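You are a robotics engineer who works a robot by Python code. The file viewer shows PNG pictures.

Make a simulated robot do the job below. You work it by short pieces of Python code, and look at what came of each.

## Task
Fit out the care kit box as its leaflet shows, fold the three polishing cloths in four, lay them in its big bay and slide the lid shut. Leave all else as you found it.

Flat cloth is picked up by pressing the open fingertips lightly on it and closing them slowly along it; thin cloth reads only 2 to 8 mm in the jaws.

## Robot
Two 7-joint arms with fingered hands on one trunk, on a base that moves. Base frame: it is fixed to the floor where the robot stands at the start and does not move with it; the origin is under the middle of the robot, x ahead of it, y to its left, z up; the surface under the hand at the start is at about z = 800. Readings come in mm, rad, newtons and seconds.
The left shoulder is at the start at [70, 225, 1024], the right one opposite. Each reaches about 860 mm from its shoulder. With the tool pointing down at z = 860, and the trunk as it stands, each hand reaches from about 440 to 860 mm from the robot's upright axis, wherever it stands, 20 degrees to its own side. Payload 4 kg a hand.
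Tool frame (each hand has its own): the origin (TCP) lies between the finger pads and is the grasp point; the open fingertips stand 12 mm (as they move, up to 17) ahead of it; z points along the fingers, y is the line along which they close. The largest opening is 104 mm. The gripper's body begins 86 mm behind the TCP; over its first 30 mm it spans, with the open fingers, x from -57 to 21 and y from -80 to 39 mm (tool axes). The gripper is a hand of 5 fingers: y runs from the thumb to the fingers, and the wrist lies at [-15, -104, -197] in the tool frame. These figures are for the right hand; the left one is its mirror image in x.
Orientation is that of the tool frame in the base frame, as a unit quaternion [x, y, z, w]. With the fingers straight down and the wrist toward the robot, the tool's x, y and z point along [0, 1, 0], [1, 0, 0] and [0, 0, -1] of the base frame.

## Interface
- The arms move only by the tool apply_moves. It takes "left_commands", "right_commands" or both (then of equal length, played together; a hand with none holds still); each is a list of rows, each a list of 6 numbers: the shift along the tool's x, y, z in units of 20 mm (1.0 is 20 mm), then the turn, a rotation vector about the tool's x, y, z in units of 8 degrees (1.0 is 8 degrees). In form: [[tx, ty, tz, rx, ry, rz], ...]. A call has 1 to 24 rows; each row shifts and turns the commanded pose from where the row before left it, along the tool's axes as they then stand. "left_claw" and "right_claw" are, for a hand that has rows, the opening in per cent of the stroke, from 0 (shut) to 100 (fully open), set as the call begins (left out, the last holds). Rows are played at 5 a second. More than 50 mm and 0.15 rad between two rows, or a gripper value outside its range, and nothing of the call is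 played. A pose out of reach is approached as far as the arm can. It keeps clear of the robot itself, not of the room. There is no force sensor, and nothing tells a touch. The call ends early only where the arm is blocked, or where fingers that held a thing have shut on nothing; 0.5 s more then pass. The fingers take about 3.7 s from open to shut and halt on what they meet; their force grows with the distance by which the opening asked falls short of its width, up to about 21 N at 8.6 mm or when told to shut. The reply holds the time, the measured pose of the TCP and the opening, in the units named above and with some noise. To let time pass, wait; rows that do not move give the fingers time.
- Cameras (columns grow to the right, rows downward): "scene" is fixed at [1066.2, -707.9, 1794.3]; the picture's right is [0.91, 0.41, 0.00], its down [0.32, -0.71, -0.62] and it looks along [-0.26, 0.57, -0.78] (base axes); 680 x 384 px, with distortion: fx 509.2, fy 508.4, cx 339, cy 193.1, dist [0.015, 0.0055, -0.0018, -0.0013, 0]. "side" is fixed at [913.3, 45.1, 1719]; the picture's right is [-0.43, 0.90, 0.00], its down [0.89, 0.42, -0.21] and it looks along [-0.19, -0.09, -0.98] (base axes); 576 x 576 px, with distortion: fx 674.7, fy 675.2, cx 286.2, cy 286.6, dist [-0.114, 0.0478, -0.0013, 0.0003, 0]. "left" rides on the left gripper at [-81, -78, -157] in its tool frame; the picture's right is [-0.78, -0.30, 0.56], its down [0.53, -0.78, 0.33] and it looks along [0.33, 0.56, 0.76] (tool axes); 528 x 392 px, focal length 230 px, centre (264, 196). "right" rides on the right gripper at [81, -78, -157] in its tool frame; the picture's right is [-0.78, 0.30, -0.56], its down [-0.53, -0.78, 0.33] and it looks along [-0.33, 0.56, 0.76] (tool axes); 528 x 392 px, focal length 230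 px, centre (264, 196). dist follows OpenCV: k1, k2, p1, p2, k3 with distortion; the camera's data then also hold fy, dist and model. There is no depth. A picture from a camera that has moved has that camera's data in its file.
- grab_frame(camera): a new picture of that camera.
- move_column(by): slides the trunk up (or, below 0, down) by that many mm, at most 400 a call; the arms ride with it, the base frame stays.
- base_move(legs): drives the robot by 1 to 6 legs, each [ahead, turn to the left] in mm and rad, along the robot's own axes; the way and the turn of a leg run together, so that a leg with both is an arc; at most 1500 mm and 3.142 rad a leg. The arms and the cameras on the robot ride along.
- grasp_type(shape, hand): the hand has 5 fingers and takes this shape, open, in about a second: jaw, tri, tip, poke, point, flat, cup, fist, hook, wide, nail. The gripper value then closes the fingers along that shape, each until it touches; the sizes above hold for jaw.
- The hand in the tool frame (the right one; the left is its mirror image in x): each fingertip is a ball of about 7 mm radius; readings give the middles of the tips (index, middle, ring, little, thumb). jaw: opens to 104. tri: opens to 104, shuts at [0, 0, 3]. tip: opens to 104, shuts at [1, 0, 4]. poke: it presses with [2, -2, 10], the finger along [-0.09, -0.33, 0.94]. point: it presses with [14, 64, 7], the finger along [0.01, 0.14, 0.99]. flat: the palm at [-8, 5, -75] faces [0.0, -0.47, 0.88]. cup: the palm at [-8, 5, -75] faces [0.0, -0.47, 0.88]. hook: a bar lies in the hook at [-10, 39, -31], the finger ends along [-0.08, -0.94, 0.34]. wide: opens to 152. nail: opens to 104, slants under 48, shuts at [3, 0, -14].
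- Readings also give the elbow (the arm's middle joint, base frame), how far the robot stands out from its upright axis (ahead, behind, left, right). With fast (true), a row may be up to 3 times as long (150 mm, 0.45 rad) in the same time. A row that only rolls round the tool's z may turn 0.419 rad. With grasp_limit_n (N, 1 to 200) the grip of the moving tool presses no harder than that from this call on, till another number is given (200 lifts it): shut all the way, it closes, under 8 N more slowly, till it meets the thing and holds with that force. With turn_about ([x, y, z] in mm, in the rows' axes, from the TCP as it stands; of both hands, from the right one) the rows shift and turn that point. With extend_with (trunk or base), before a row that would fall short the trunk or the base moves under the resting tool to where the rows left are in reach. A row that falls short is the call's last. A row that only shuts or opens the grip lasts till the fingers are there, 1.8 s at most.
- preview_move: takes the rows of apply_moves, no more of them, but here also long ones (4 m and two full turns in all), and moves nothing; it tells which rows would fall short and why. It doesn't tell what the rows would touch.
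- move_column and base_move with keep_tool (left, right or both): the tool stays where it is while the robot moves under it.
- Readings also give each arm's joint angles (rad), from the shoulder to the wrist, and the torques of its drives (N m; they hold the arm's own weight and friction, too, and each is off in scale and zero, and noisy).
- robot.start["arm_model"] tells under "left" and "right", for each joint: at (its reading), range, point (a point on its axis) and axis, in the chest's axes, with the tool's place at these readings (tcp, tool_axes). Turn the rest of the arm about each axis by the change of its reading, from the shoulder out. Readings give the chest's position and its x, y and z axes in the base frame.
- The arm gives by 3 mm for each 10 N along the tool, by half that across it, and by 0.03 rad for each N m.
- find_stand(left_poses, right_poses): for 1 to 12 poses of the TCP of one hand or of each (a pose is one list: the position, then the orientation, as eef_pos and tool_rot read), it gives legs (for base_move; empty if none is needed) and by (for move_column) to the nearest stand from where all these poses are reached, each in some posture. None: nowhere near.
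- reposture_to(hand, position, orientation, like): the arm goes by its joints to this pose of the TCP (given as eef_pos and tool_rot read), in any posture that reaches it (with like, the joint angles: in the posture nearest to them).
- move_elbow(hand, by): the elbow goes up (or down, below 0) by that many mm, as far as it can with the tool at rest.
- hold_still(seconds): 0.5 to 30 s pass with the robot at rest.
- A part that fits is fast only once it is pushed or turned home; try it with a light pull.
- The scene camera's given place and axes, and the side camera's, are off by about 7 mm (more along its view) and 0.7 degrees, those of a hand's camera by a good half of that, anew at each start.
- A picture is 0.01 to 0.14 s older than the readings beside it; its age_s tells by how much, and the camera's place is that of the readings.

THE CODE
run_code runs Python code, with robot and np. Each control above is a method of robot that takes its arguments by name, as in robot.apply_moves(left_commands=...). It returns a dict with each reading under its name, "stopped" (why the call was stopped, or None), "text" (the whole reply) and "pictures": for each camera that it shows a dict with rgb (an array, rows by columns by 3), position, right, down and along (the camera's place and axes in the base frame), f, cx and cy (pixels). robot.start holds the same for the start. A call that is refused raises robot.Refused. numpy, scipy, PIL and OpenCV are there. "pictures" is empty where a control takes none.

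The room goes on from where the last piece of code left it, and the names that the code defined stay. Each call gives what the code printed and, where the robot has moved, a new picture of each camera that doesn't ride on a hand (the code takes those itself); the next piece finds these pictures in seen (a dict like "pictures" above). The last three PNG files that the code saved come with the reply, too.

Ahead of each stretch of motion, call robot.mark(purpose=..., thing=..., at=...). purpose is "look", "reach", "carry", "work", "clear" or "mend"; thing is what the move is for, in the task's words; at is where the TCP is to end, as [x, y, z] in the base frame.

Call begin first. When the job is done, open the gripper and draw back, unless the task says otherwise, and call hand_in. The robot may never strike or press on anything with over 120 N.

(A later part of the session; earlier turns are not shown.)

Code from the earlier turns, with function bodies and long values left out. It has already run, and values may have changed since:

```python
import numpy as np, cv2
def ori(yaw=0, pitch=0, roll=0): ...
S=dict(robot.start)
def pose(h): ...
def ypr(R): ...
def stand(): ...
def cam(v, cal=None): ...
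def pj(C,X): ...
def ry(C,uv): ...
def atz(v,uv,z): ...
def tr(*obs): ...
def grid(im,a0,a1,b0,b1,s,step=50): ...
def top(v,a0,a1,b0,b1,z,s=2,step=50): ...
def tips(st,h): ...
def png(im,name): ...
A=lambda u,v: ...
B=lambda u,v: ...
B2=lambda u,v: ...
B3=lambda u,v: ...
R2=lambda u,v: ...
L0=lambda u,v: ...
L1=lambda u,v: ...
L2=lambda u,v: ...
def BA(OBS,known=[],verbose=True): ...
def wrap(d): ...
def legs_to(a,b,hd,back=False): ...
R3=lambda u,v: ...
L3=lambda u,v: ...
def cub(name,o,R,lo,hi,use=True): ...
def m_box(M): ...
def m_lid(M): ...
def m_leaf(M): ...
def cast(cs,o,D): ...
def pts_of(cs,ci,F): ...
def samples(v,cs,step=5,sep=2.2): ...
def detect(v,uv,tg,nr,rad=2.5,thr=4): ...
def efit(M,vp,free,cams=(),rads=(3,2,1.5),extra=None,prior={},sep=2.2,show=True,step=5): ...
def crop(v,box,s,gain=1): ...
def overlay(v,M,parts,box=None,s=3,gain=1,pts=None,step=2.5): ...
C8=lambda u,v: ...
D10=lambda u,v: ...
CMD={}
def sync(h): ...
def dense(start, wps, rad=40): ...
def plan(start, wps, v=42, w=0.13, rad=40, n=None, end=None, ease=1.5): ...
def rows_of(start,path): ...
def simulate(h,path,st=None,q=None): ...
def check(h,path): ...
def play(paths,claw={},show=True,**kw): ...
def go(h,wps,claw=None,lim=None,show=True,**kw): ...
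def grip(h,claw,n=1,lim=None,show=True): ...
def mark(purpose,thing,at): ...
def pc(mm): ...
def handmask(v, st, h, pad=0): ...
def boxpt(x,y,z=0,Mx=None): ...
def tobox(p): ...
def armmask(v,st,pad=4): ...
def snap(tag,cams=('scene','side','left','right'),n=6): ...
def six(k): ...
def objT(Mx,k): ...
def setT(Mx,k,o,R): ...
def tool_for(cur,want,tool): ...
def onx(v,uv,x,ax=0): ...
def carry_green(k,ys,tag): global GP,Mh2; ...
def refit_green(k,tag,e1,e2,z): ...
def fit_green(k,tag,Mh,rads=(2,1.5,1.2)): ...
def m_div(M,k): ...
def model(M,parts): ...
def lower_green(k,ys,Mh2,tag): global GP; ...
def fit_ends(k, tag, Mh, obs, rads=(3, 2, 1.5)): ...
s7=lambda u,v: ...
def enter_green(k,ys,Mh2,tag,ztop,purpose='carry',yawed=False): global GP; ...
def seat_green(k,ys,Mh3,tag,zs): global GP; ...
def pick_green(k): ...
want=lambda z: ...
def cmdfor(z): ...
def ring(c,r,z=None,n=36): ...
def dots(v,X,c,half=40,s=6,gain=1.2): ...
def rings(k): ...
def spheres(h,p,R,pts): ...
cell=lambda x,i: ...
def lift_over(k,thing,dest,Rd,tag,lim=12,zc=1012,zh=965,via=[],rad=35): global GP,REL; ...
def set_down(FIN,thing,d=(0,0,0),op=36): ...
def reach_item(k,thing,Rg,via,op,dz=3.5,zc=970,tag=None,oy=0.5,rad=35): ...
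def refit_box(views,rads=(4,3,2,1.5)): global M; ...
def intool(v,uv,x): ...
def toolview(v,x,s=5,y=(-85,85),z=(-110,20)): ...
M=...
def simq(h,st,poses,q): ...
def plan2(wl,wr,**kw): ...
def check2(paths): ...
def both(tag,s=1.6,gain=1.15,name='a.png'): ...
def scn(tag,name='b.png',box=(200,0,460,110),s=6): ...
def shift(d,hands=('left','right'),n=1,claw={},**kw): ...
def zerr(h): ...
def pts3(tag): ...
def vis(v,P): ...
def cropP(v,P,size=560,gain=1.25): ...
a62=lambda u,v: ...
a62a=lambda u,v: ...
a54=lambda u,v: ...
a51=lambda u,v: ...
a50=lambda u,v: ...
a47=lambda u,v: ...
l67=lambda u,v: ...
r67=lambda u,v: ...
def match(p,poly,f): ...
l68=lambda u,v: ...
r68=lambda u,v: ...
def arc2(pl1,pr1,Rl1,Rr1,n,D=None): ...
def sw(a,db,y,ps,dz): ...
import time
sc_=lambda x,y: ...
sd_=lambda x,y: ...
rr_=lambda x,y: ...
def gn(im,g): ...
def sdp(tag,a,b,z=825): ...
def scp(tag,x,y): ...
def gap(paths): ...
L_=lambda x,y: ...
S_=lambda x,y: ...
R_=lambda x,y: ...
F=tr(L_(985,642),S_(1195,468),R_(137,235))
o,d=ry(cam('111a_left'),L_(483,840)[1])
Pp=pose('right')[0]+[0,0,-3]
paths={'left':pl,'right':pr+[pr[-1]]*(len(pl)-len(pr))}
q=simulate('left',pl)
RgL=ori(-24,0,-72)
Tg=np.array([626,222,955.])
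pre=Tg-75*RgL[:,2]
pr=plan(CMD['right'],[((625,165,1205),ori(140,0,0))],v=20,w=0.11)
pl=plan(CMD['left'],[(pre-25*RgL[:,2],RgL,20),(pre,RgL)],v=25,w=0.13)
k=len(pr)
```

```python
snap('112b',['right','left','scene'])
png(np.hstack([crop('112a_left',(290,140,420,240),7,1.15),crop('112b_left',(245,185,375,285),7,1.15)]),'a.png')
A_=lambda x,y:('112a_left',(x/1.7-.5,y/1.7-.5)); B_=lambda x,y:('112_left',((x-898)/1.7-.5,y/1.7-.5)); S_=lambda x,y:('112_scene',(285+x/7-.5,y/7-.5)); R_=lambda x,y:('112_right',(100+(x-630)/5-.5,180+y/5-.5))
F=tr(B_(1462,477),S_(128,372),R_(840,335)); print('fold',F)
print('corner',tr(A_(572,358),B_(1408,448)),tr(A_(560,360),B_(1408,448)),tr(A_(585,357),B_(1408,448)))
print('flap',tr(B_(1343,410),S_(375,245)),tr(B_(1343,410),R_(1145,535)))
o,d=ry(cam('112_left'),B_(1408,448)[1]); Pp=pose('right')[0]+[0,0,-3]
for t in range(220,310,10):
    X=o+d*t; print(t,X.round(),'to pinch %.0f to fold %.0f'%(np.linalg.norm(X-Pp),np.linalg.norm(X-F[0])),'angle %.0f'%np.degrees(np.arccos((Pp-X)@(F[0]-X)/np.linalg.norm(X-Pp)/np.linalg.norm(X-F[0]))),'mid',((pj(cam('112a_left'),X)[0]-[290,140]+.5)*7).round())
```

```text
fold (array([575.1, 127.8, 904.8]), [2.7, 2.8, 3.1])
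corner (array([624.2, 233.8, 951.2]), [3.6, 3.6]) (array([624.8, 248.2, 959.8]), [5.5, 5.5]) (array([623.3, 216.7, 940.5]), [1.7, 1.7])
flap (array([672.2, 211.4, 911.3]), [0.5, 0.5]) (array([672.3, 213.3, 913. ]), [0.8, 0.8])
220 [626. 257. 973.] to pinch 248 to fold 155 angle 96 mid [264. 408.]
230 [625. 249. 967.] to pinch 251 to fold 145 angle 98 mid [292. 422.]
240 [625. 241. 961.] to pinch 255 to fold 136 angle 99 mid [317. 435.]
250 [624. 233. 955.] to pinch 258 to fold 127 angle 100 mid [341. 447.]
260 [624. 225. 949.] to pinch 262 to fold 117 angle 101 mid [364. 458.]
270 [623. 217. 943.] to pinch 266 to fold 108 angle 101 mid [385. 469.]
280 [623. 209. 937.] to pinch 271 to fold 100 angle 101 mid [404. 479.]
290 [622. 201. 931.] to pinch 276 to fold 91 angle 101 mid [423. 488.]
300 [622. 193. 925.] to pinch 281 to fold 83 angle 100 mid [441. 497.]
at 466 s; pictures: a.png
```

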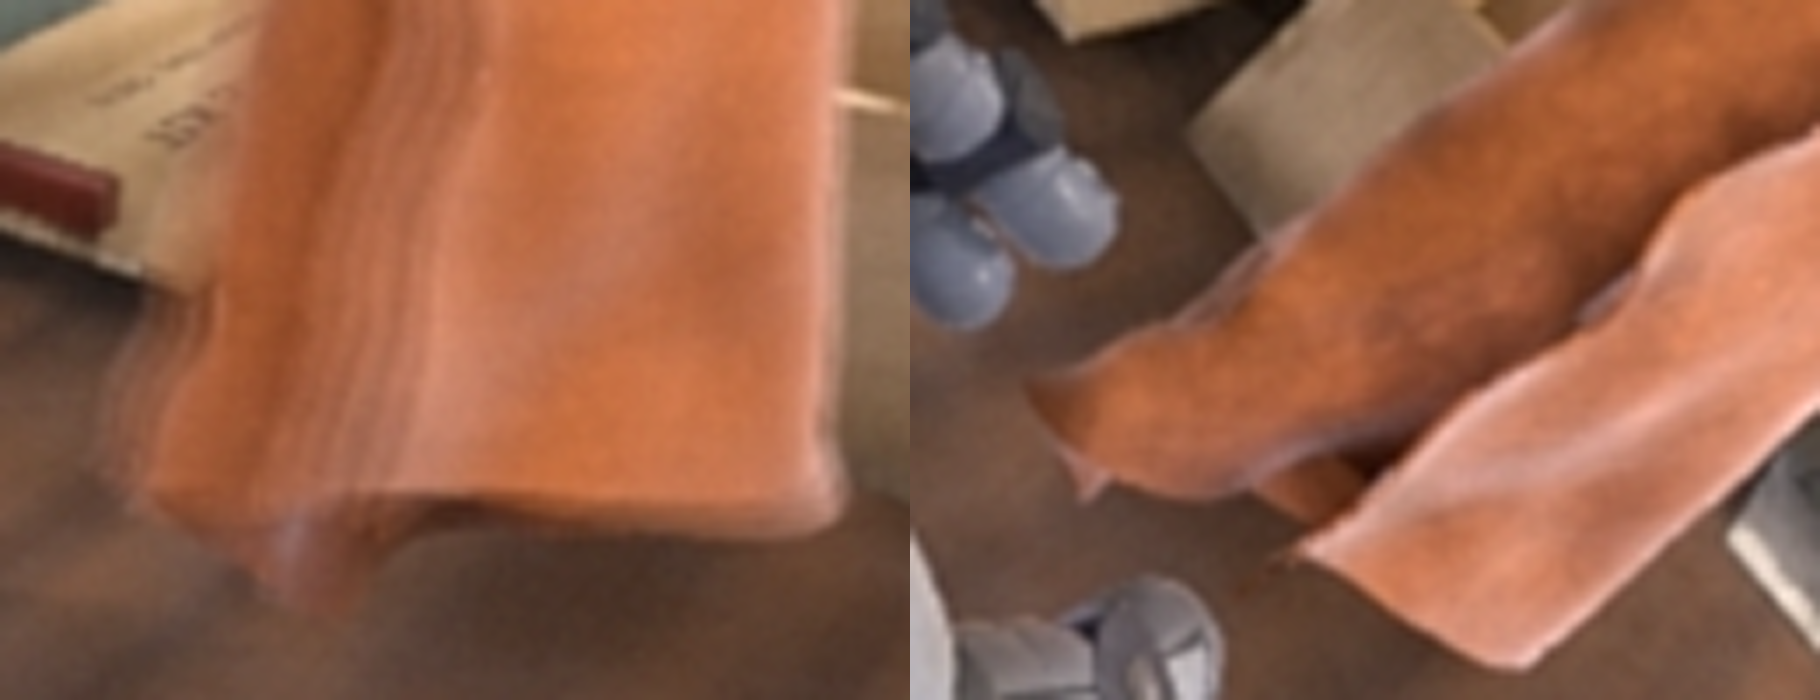

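```python
Tg=np.array([620,212,957.])
go('left',[(Tg,RgL)],claw=pc(42),v=16,end=(15,9))
snap('113',['right','left','scene'])
png(np.hstack([overlay('113_left',M,None,(200,150,380,330),5,1.15,pts=tips(S,'left')[[0,1,4]]),crop('113_scene',(290,0,370,90),10,1.25)]),'a.png')
print(tips(S,'left'))
```

```text
t 467.7 stand [ 137.2  285.8    2.1 1289.7]
  left [619.2 211.7 957.2] [-24.    0.2 -72.1] err [-0.8 -0.3  0.2] [-0.1 -0.2 -0. ] w 40.6 elb [ 480.2  651.5 1185. ] q [1.25, 0.45, -2.03, 1.47, 0.83, 0.39, 1.75]
[[641.7 195.3 963.3]
 [644.2 199.5 948.3]
 [637.5 270.1 950.8]
 [640.7 279.3 941.4]
 [592.3 220.1 956.4]]
at 468 s; pictures: scene, side, a.png
```

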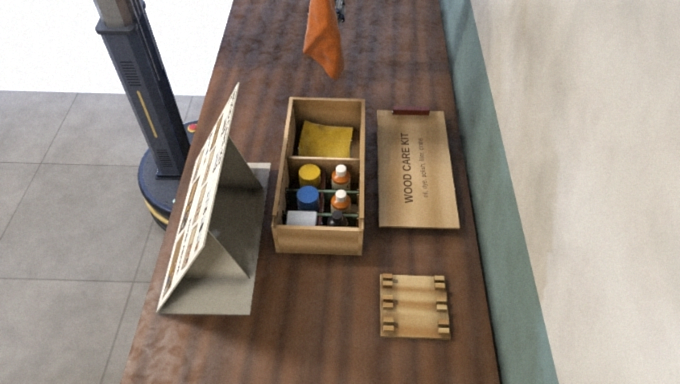

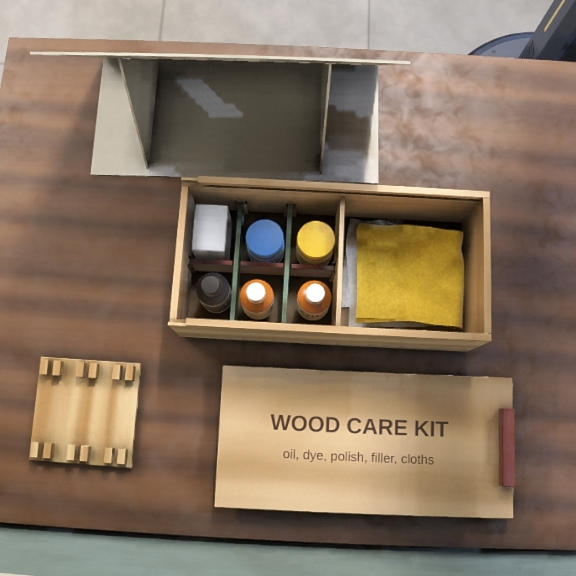

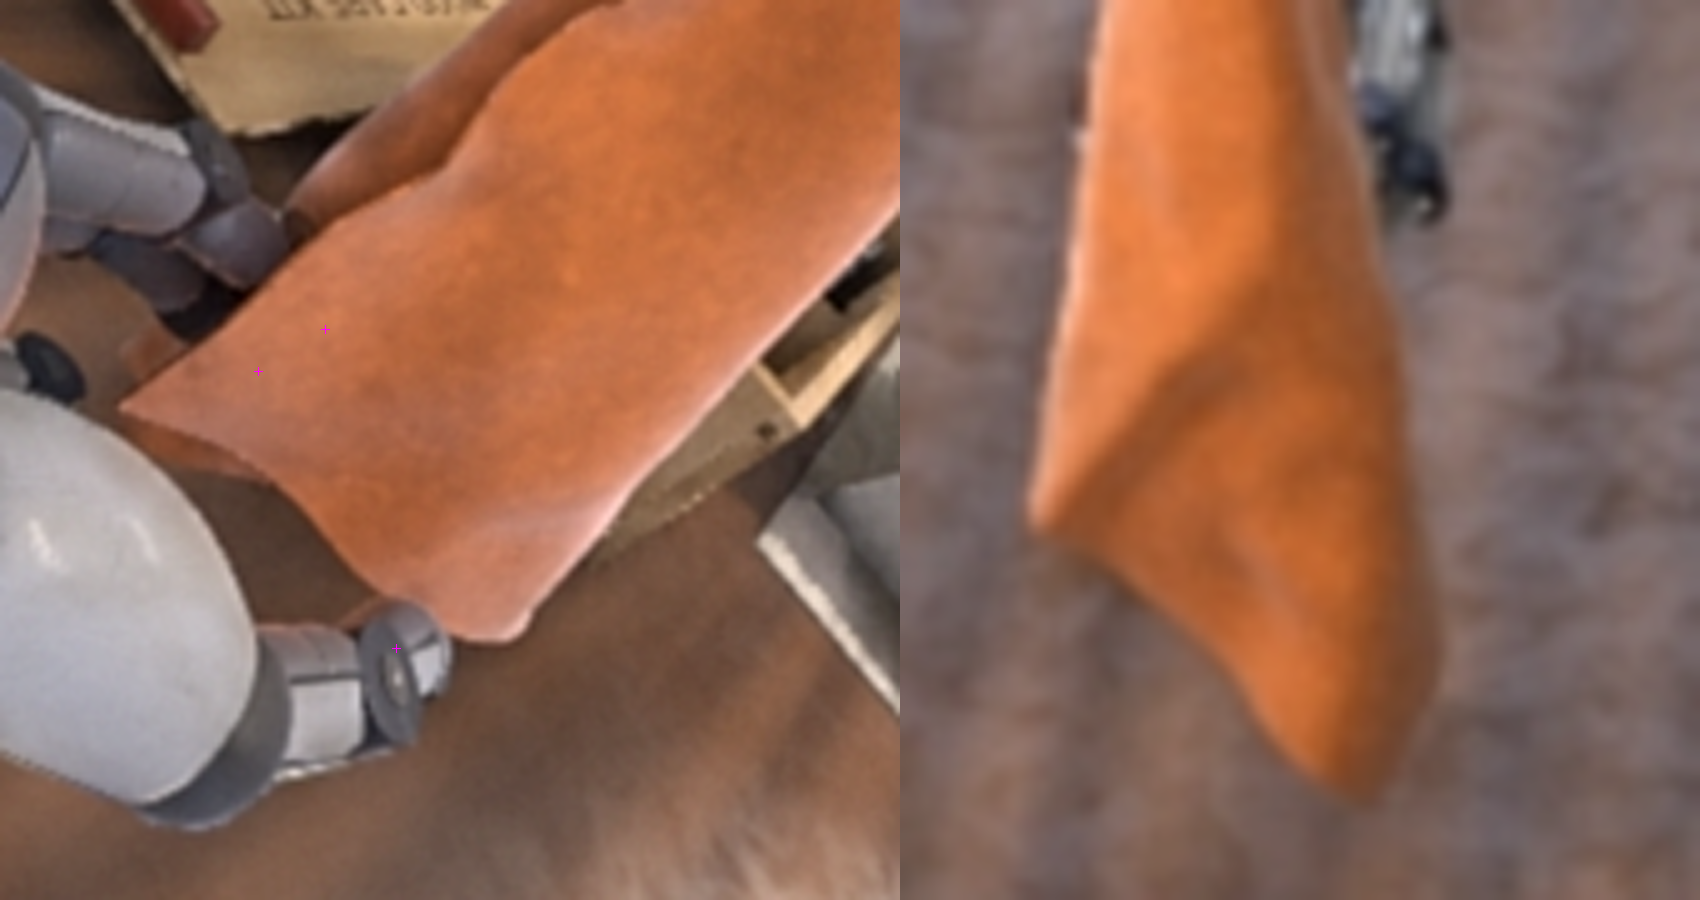

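```python
snap('113a',['left','scene'])
png(overlay('113a_left',M,None,(200,150,380,330),5,1.15,pts=np.vstack([tips(S,'left')[[0,1,4]],pose('left')[0]])),'a.png')
C_=lambda x,y:('113a_left',(200+x/5-.5,150+y/5-.5))
F=tr(C_(510,640),('113a_scene',(290+135/10-.5,525/10-.5))); print(F)
o,d=ry(cam('113a_left'),C_(120,408)[1]); p,R=pose('left')
for t in range(160,230,8):
    X=o+d*t; print(t,X.round(),'to pinch %.0f to fold %.0f'%(np.linalg.norm(X-Pp),np.linalg.norm(X-F[0])),'tool',(R.T@(X-p)).round())
```

```text
(array([575.2, 134.5, 905.5]), [1.2, 1.2])
160 [640. 252. 970.] to pinch 250 to fold 149 tool [  1.   3. -47.]
168 [642. 247. 965.] to pinch 254 to fold 143 tool [  6.   7. -42.]
176 [644. 241. 959.] to pinch 258 to fold 138 tool [ 10.  11. -36.]
184 [646. 236. 953.] to pinch 262 to fold 133 tool [ 14.  15. -30.]
192 [648. 231. 947.] to pinch 266 to fold 128 tool [ 19.  19. -25.]
200 [650. 226. 942.] to pinch 271 to fold 124 tool [ 23.  22. -19.]
208 [652. 221. 936.] to pinch 275 to fold 119 tool [ 27.  26. -14.]
216 [654. 215. 930.] to pinch 280 to fold 116 tool [31. 30. -8.]
224 [656. 210. 924.] to pinch 285 to fold 112 tool [36. 34. -3.]
at 468 s; pictures: a.png
```

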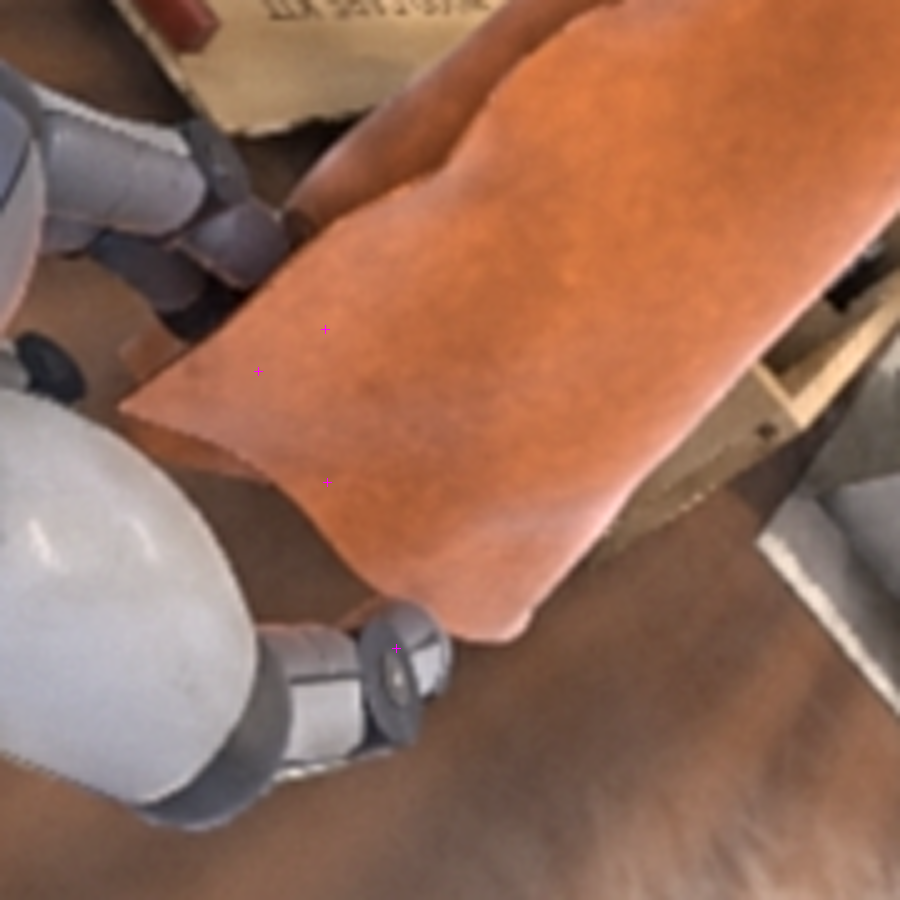

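```python
T2=Tg+RgL@np.array([2,2,-9.])
play({'left':plan(CMD['left'],[(T2,RgL)],n=3)+[(T2,RgL)]*6},{'left':0},grasp_limit_n=12)
snap('114',['left','scene','right'])
png(np.hstack([crop('114_left',(200,150,380,330),5,1.15),crop('114_scene',(290,0,370,90),10,1.25)]),'a.png')
```

```text
t 470.7 stand [ 137.2  285.8    2.1 1289.7]
  left [625.4 219.  958.3] [-24.    0.2 -72.1] err [-0.2 -0.6  0.4] [-0.1 -0.2 -0. ] w 0.0 elb [ 481.5  652.  1190. ] q [1.27, 0.45, -2.05, 1.46, 0.82, 0.42, 1.78]
at 473 s; pictures: scene, side, a.png
```

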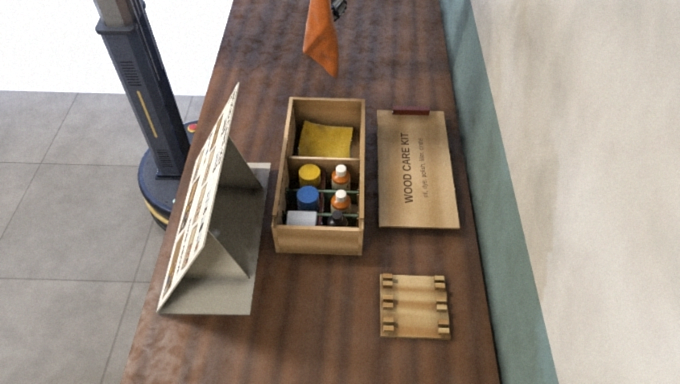

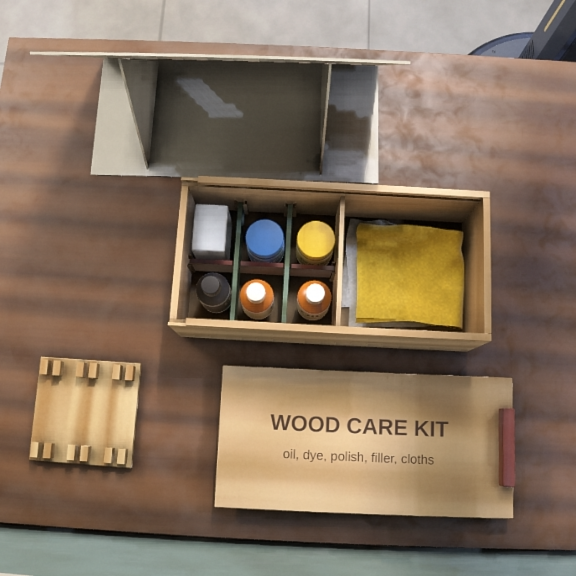

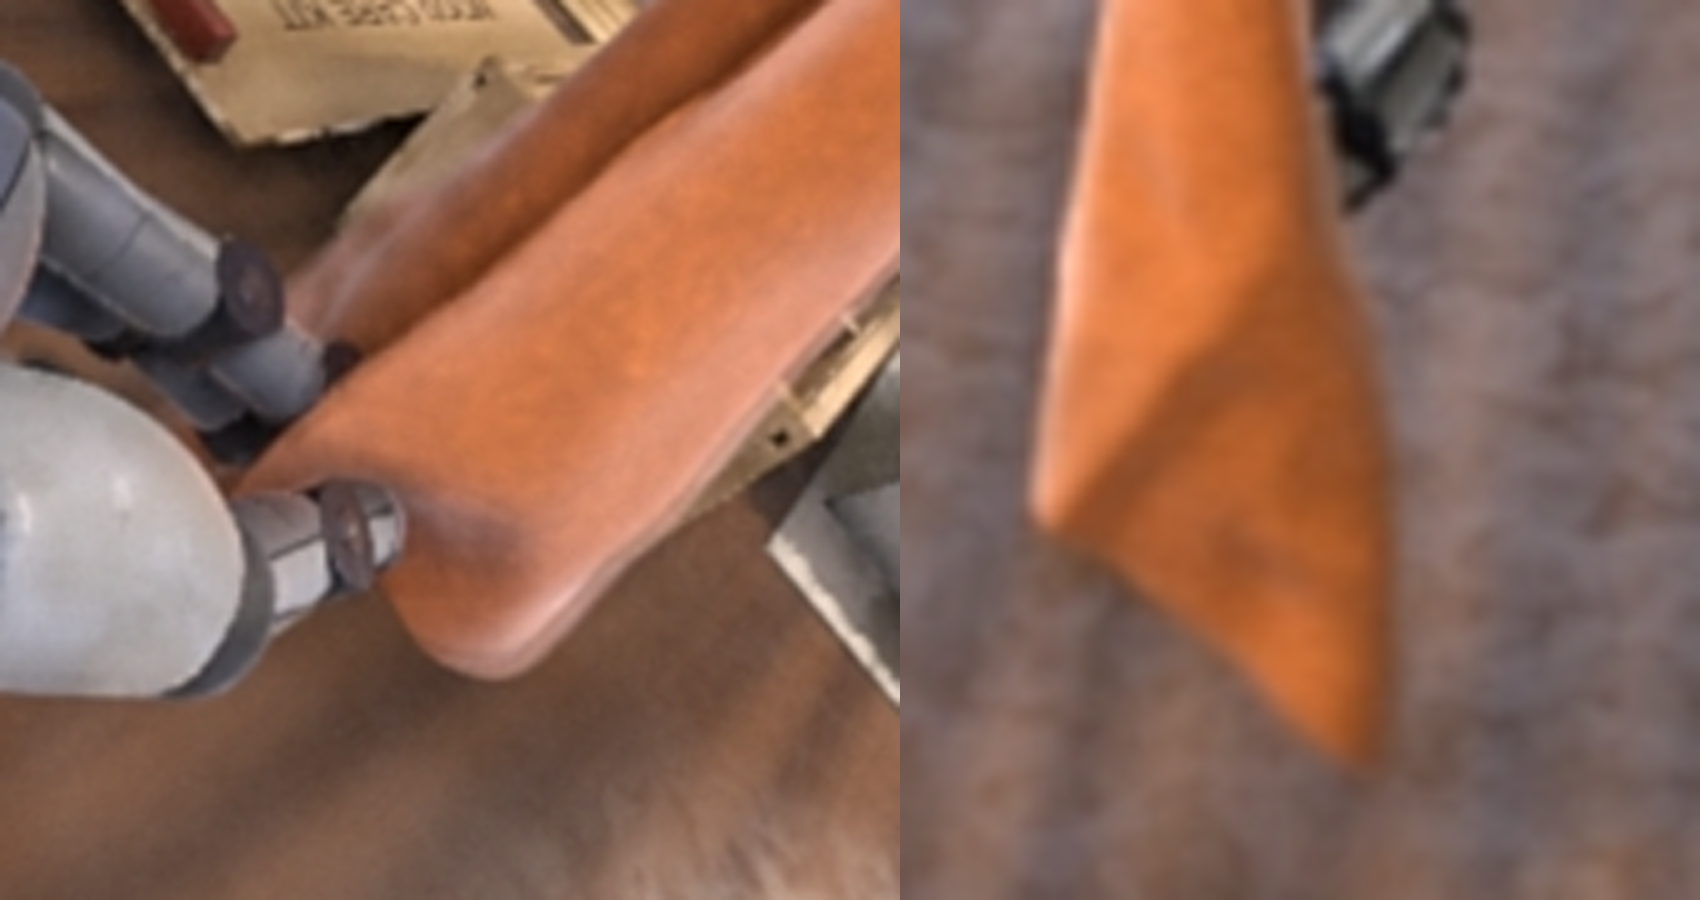

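```python
paths=arc2([765,396,1110],[765,150,1110],ori(-10,22),ori(10,22,6),20,D=8)
print(gap(paths)); print([round(np.linalg.norm(a[0]-b[0])) for a,b in zip(paths['left'],paths['right'])])
print([np.round(p[0]).tolist() for p in paths['right'][::3]])
mark("mend","orange polishing cloth",(765,150,1110))
if min(gap(paths))>25 and check2(paths):
    play(paths)
    time.sleep(2)
    snap('115',['left','right','scene']); both('115'); scn('115')
```

```text
[195, 193, 192, 191, 191, 191, 193, 196, 198, 197, 196, 196, 197, 198, 190, 165, 143, 124, 108, 96]
[252, 251, 250, 249, 247, 246, 244, 243, 242, 242, 241, 241, 242, 242, 243, 244, 244, 245, 246, 246]
[[628.0, 161.0, 1206.0], [645.0, 146.0, 1208.0], [668.0, 129.0, 1201.0], [695.0, 119.0, 1185.0], [722.0, 121.0, 1161.0], [745.0, 132.0, 1135.0], [762.0, 146.0, 1114.0]]
sim left rows 20 ikerr 0.000 leaflet 471 swivel 100..108 (end 104) reach 499 limit 0.52 q [1.75, 0.65, -1.9, 1.89, 0.55, -0.95, 1.5]
sim right rows 20 ikerr 0.000 leaflet 174 swivel 86..98 (end 95) reach 514 limit 0.29 q [1.59, 0.91, -1.72, 1.95, 0.57, -0.86, 1.36]
preview: ['every row is in reach']
t 477.3 stand [ 137.3  285.9    2.1 1289.7]
  left [ 764.4  396.3 1110.1] [-9.7 22.2 -0.1] err [-0.6  0.3  0.1] [-0.2 -0.2  0.2] w 0.0 elb [ 461.8  711.2 1324. ] q [1.72, 0.66, -1.87, 1.89, 0.54, -0.96, 1.48]
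  right [ 765.9  151.5 1112.1] [ 9.8 22.   6.4] err [0.9 1.5 2.1] [ 0.3  0.1 -0.1] w 0.0 elb [ 442.1 -176.5 1284.9] q [1.56, 0.91, -1.67, 1.95, 0.58, -0.87, 1.34]
at 478 s; pictures: scene, side, a.png, b.png
```

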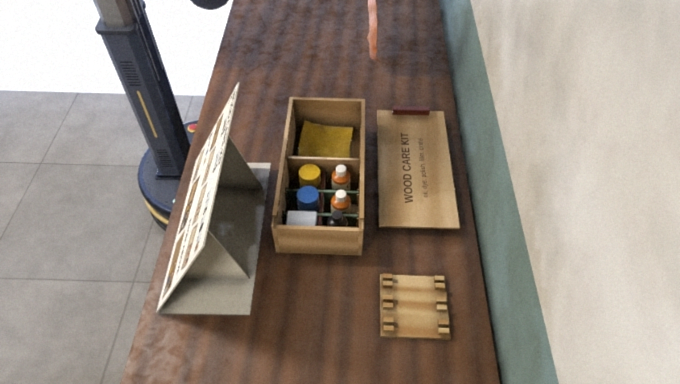

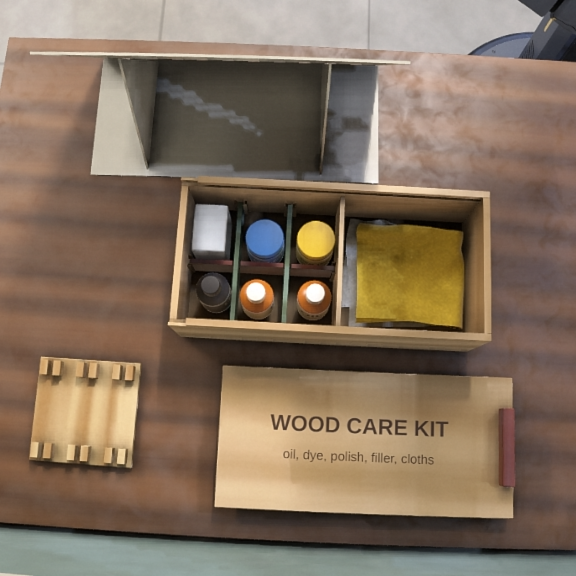

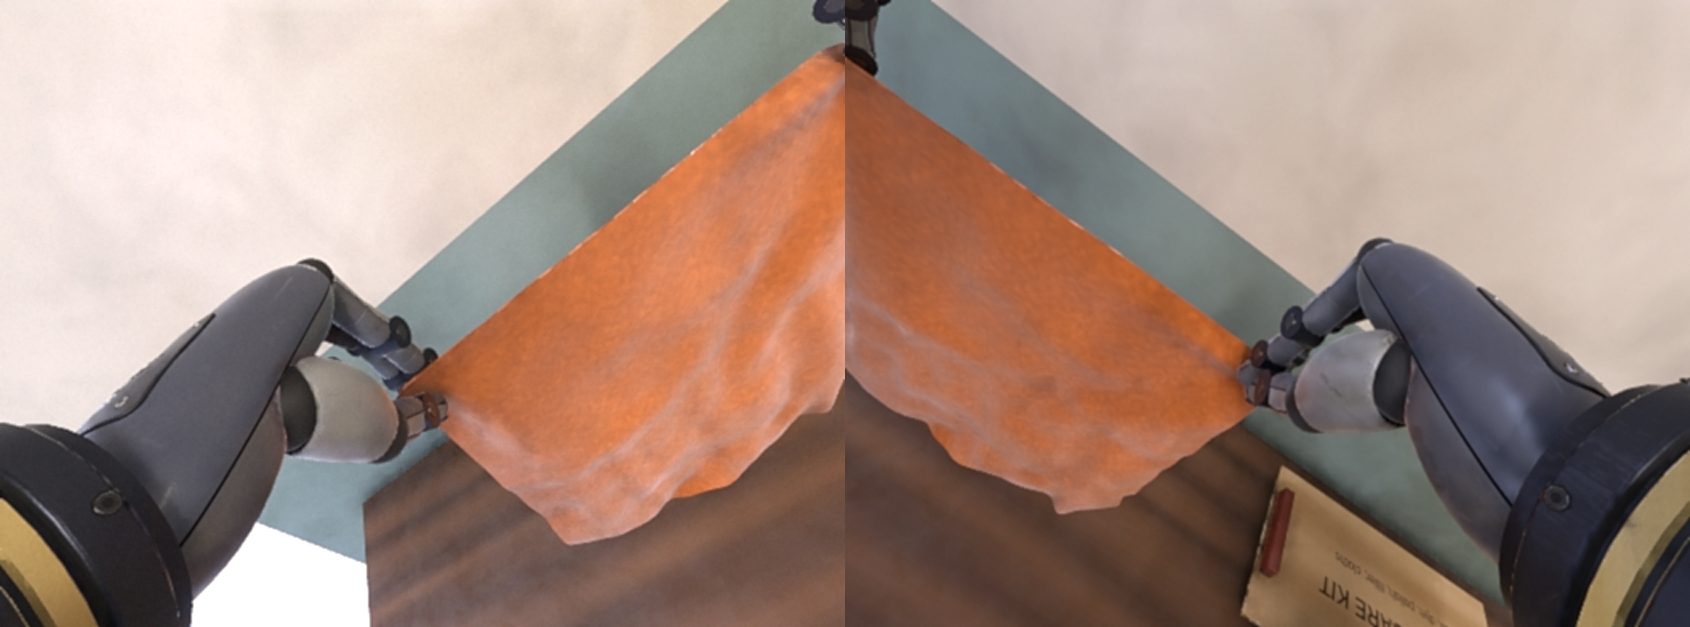

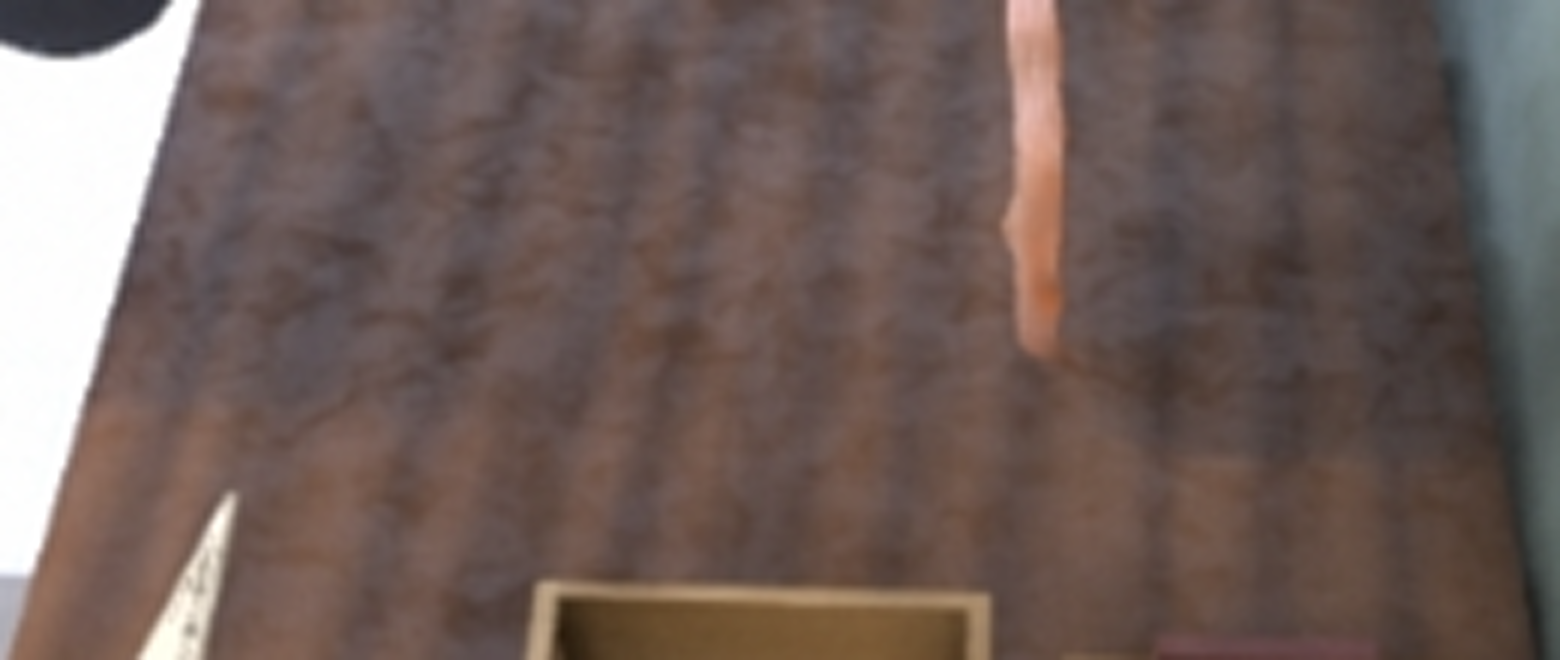

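```python
ll,rr,sc=pts3('115')
print('left bottom',tr(ll((569,545)),rr((925,423))),tr(ll((569,545)),rr((890,410))),tr(ll((569,545)),rr((945,456))))
print('right bottom',tr(ll((830,412)),rr((1058,513)),sc((1043,357))),tr(rr((1058,513)),sc((1043,357))))
for z in (835,845,855): print(z,atz(*ll((569,545)),z),atz(*rr((1058,513)),z))
C=cam('115_left'); o,d=ry(C,ll((405,388))[1]); print('left top corner',o+d*(765-o[0])/d[0])
```

```text
left bottom (array([1053.6,  602.9,  156.4]), [16.6, 16.6]) (array([896.1, 506.8, 535.8]), [15.2, 15.2]) (array([1035.4,  556.9,  156.8]), [57.3, 57.3])
right bottom (array([772.6, 198.4, 835.8]), [4.0, 3.1, 6.2]) (array([774.8, 200.7, 834. ]), [4.3, 4.3])
835 [786.9 435.3 835. ] [770.  199.8 835. ]
845 [782.7 432.7 845. ] [766.3 199.5 845. ]
855 [778.5 430.2 855. ] [762.5 199.2 855. ]
left top corner [ 765.   400.5 1119.4]
at 478 s; pictures: none, as the robot has not moved
```

```python
def front(v,a,b0,b1,z0,z1,s=2.2):
    gb,gz=np.meshgrid(b1-np.arange(int((b1-b0)*s))/s,z1-np.arange(int((z1-z0)*s))/s)
    C=cam(v); Pw=np.c_[np.full(gb.size,a),gb.ravel(),gz.ravel()]; uv=pj(C,Pw)
    im=cv2.remap(C['rgb'],uv[:,0].reshape(gb.shape).astype(np.float32),uv[:,1].reshape(gb.shape).astype(np.float32),cv2.INTER_CUBIC)
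    return grid(im,z0,z1,b0,b1,s,25)
png(np.hstack([front('115_left',772,90,470,800,1150),front('115_right',772,90,470,800,1150)]),'a.png')
print(tr(rr((1120,503)),sc((1043,357))))
```

```text
(array([781.7, 158.6, 871.3]), [6.2, 6.2])
at 478 s; pictures: a.png
```

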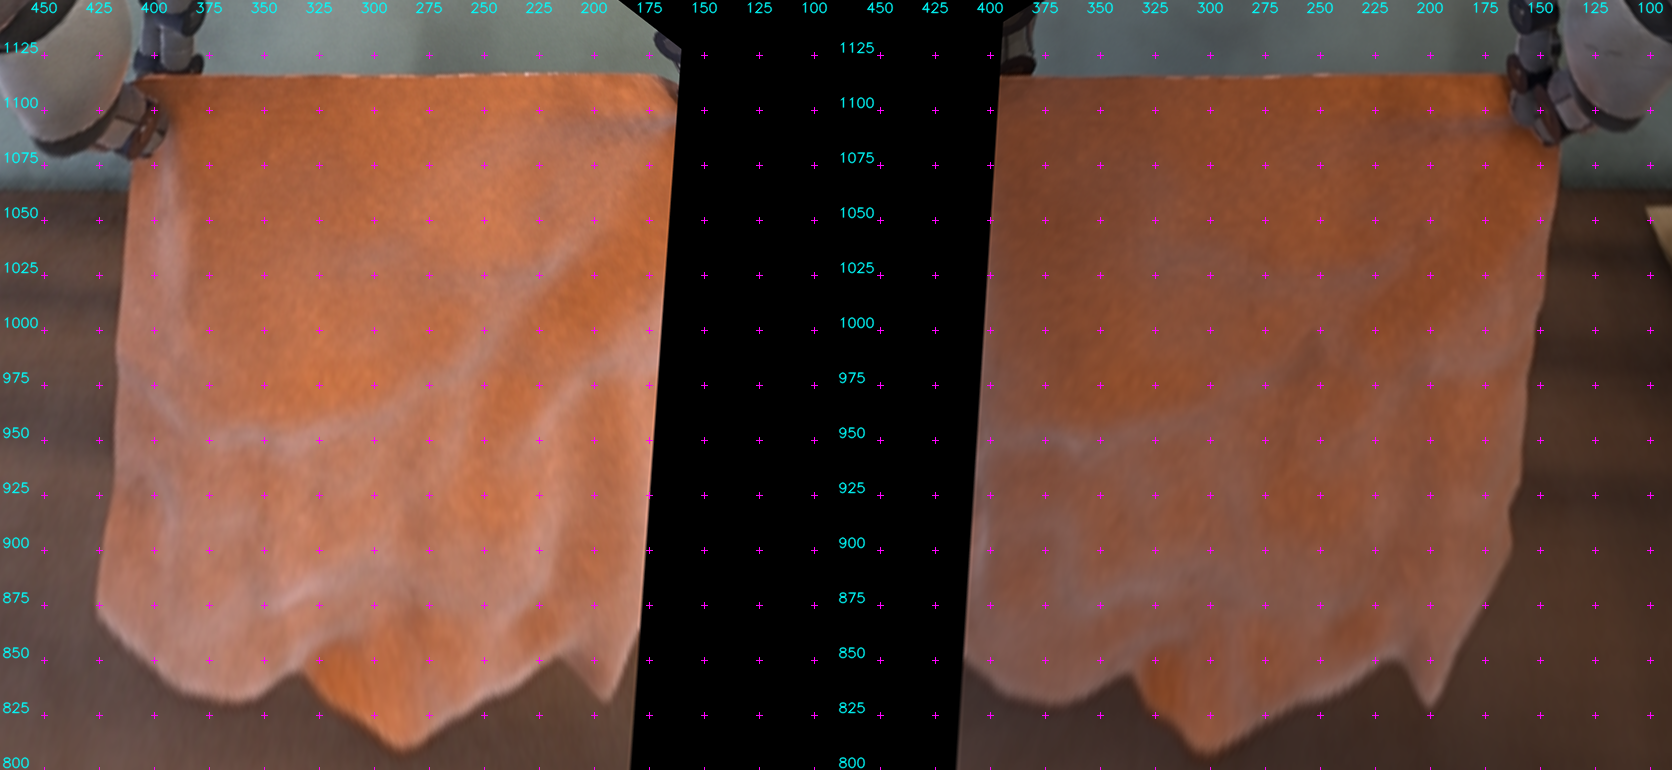

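```python
time.sleep(2)
snap('115a',['left','right','scene'],n=3)
png(np.hstack([front('115a_left',772,90,470,800,1150),front('115a_right',772,90,470,800,1150)]),'a.png')
png(np.hstack([front('72_left',777,255,635,790,1140),front('72_right',777,255,635,790,1140)]),'b.png')
png(crop('115a_scene',(350,0,400,70),12,1.2),'c.png')
```

```text
at 478 s; pictures: a.png, b.png, c.png
```

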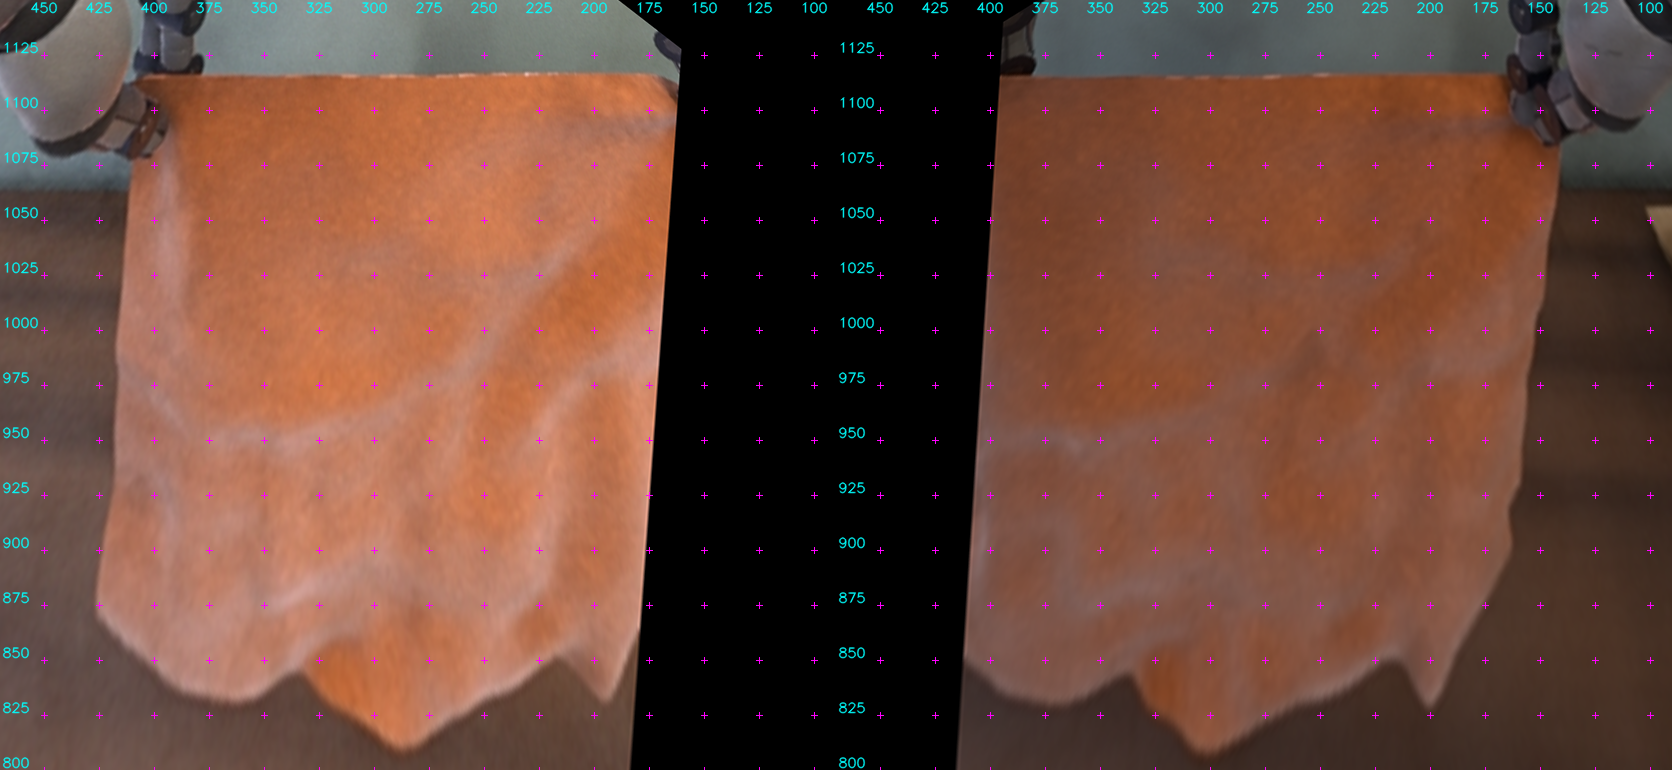

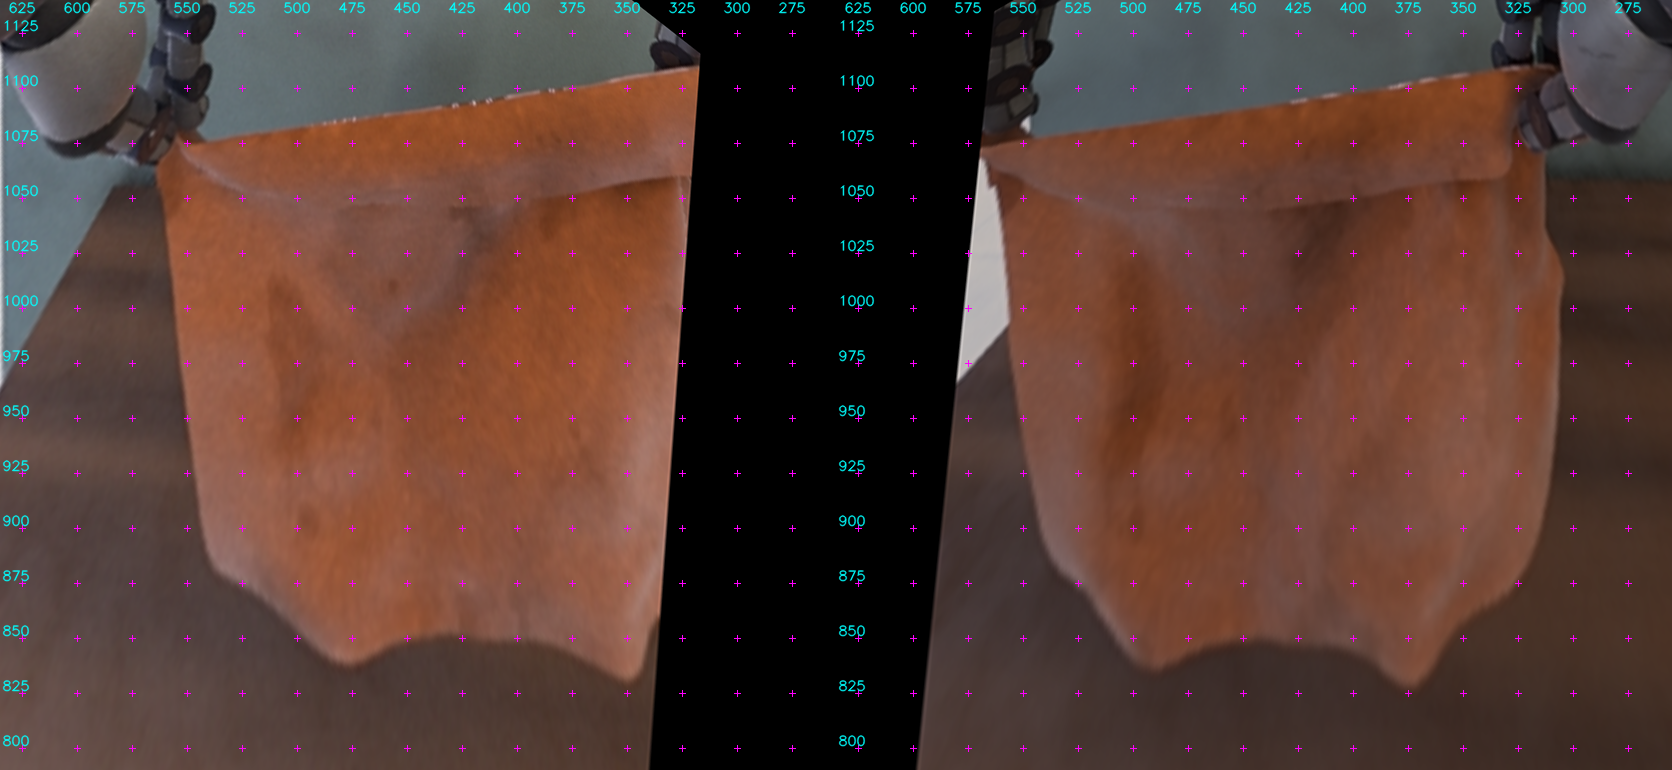

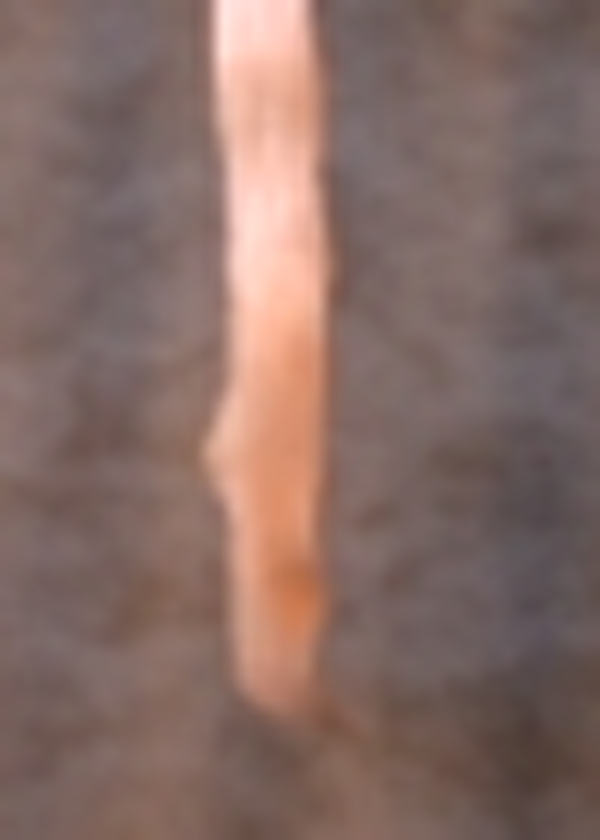

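```python
def swp(b,y,r): return [([765,b,1058],ori(y,24,r),20),([720,b,1026],ori(y,24,r),30),([635,b,964],ori(y,20,r),50),([562,b,912],ori(y,10,r))]
paths=plan2(swp(395,-10,0),swp(150,10,3),v=22)
mark("work","orange polishing cloth",(562,150,912))
print(gap(paths))
if check2(paths):
    play(paths)
    snap('116',['left','right','scene']); both('116')
    ims=[gn(top(v,540,820,100,460,802,s=1.75,step=20),1.15) for v in ('116_left','116_right','116_scene')]
    png(np.hstack(ims),'b.png')
```

```text
[95, 92, 88, 87, 87, 87, 87, 86, 85, 85, 84, 82, 80, 78, 76, 75]
sim left rows 16 ikerr 0.000 leaflet 497 swivel 98..103 (end 98) reach 410 limit 0.28 q [1.28, 0.7, -2.05, 2.24, 0.08, -1.28, 1.78]
sim right rows 16 ikerr 0.000 leaflet 87 swivel 94..94 (end 94) reach 392 limit 0.21 q [1.08, 0.97, -1.86, 2.3, 0.0, -1.17, 1.67]
preview: ['every row is in reach']
t 481.7 stand [ 137.   285.8    2.1 1290.7]
  left [561.4 394.2 911.4] [-9.9 10.1 -0.1] err [-0.6 -0.8 -0.6] [-0.2 -0.1  0.1] w 0.0 elb [ 442.8  720.2 1205. ] q [1.28, 0.7, -2.05, 2.23, 0.08, -1.28, 1.79]
  right [561.9 150.7 914.9] [10.  10.1  3.1] err [-0.1  0.7  2.9] [ 0.1 -0.1  0. ] w 0.0 elb [ 400.5 -190.6 1190. ] q [1.08, 0.97, -1.86, 2.3, 0.0, -1.17, 1.67]
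at 482 s; pictures: scene, side, a.png, b.png
```

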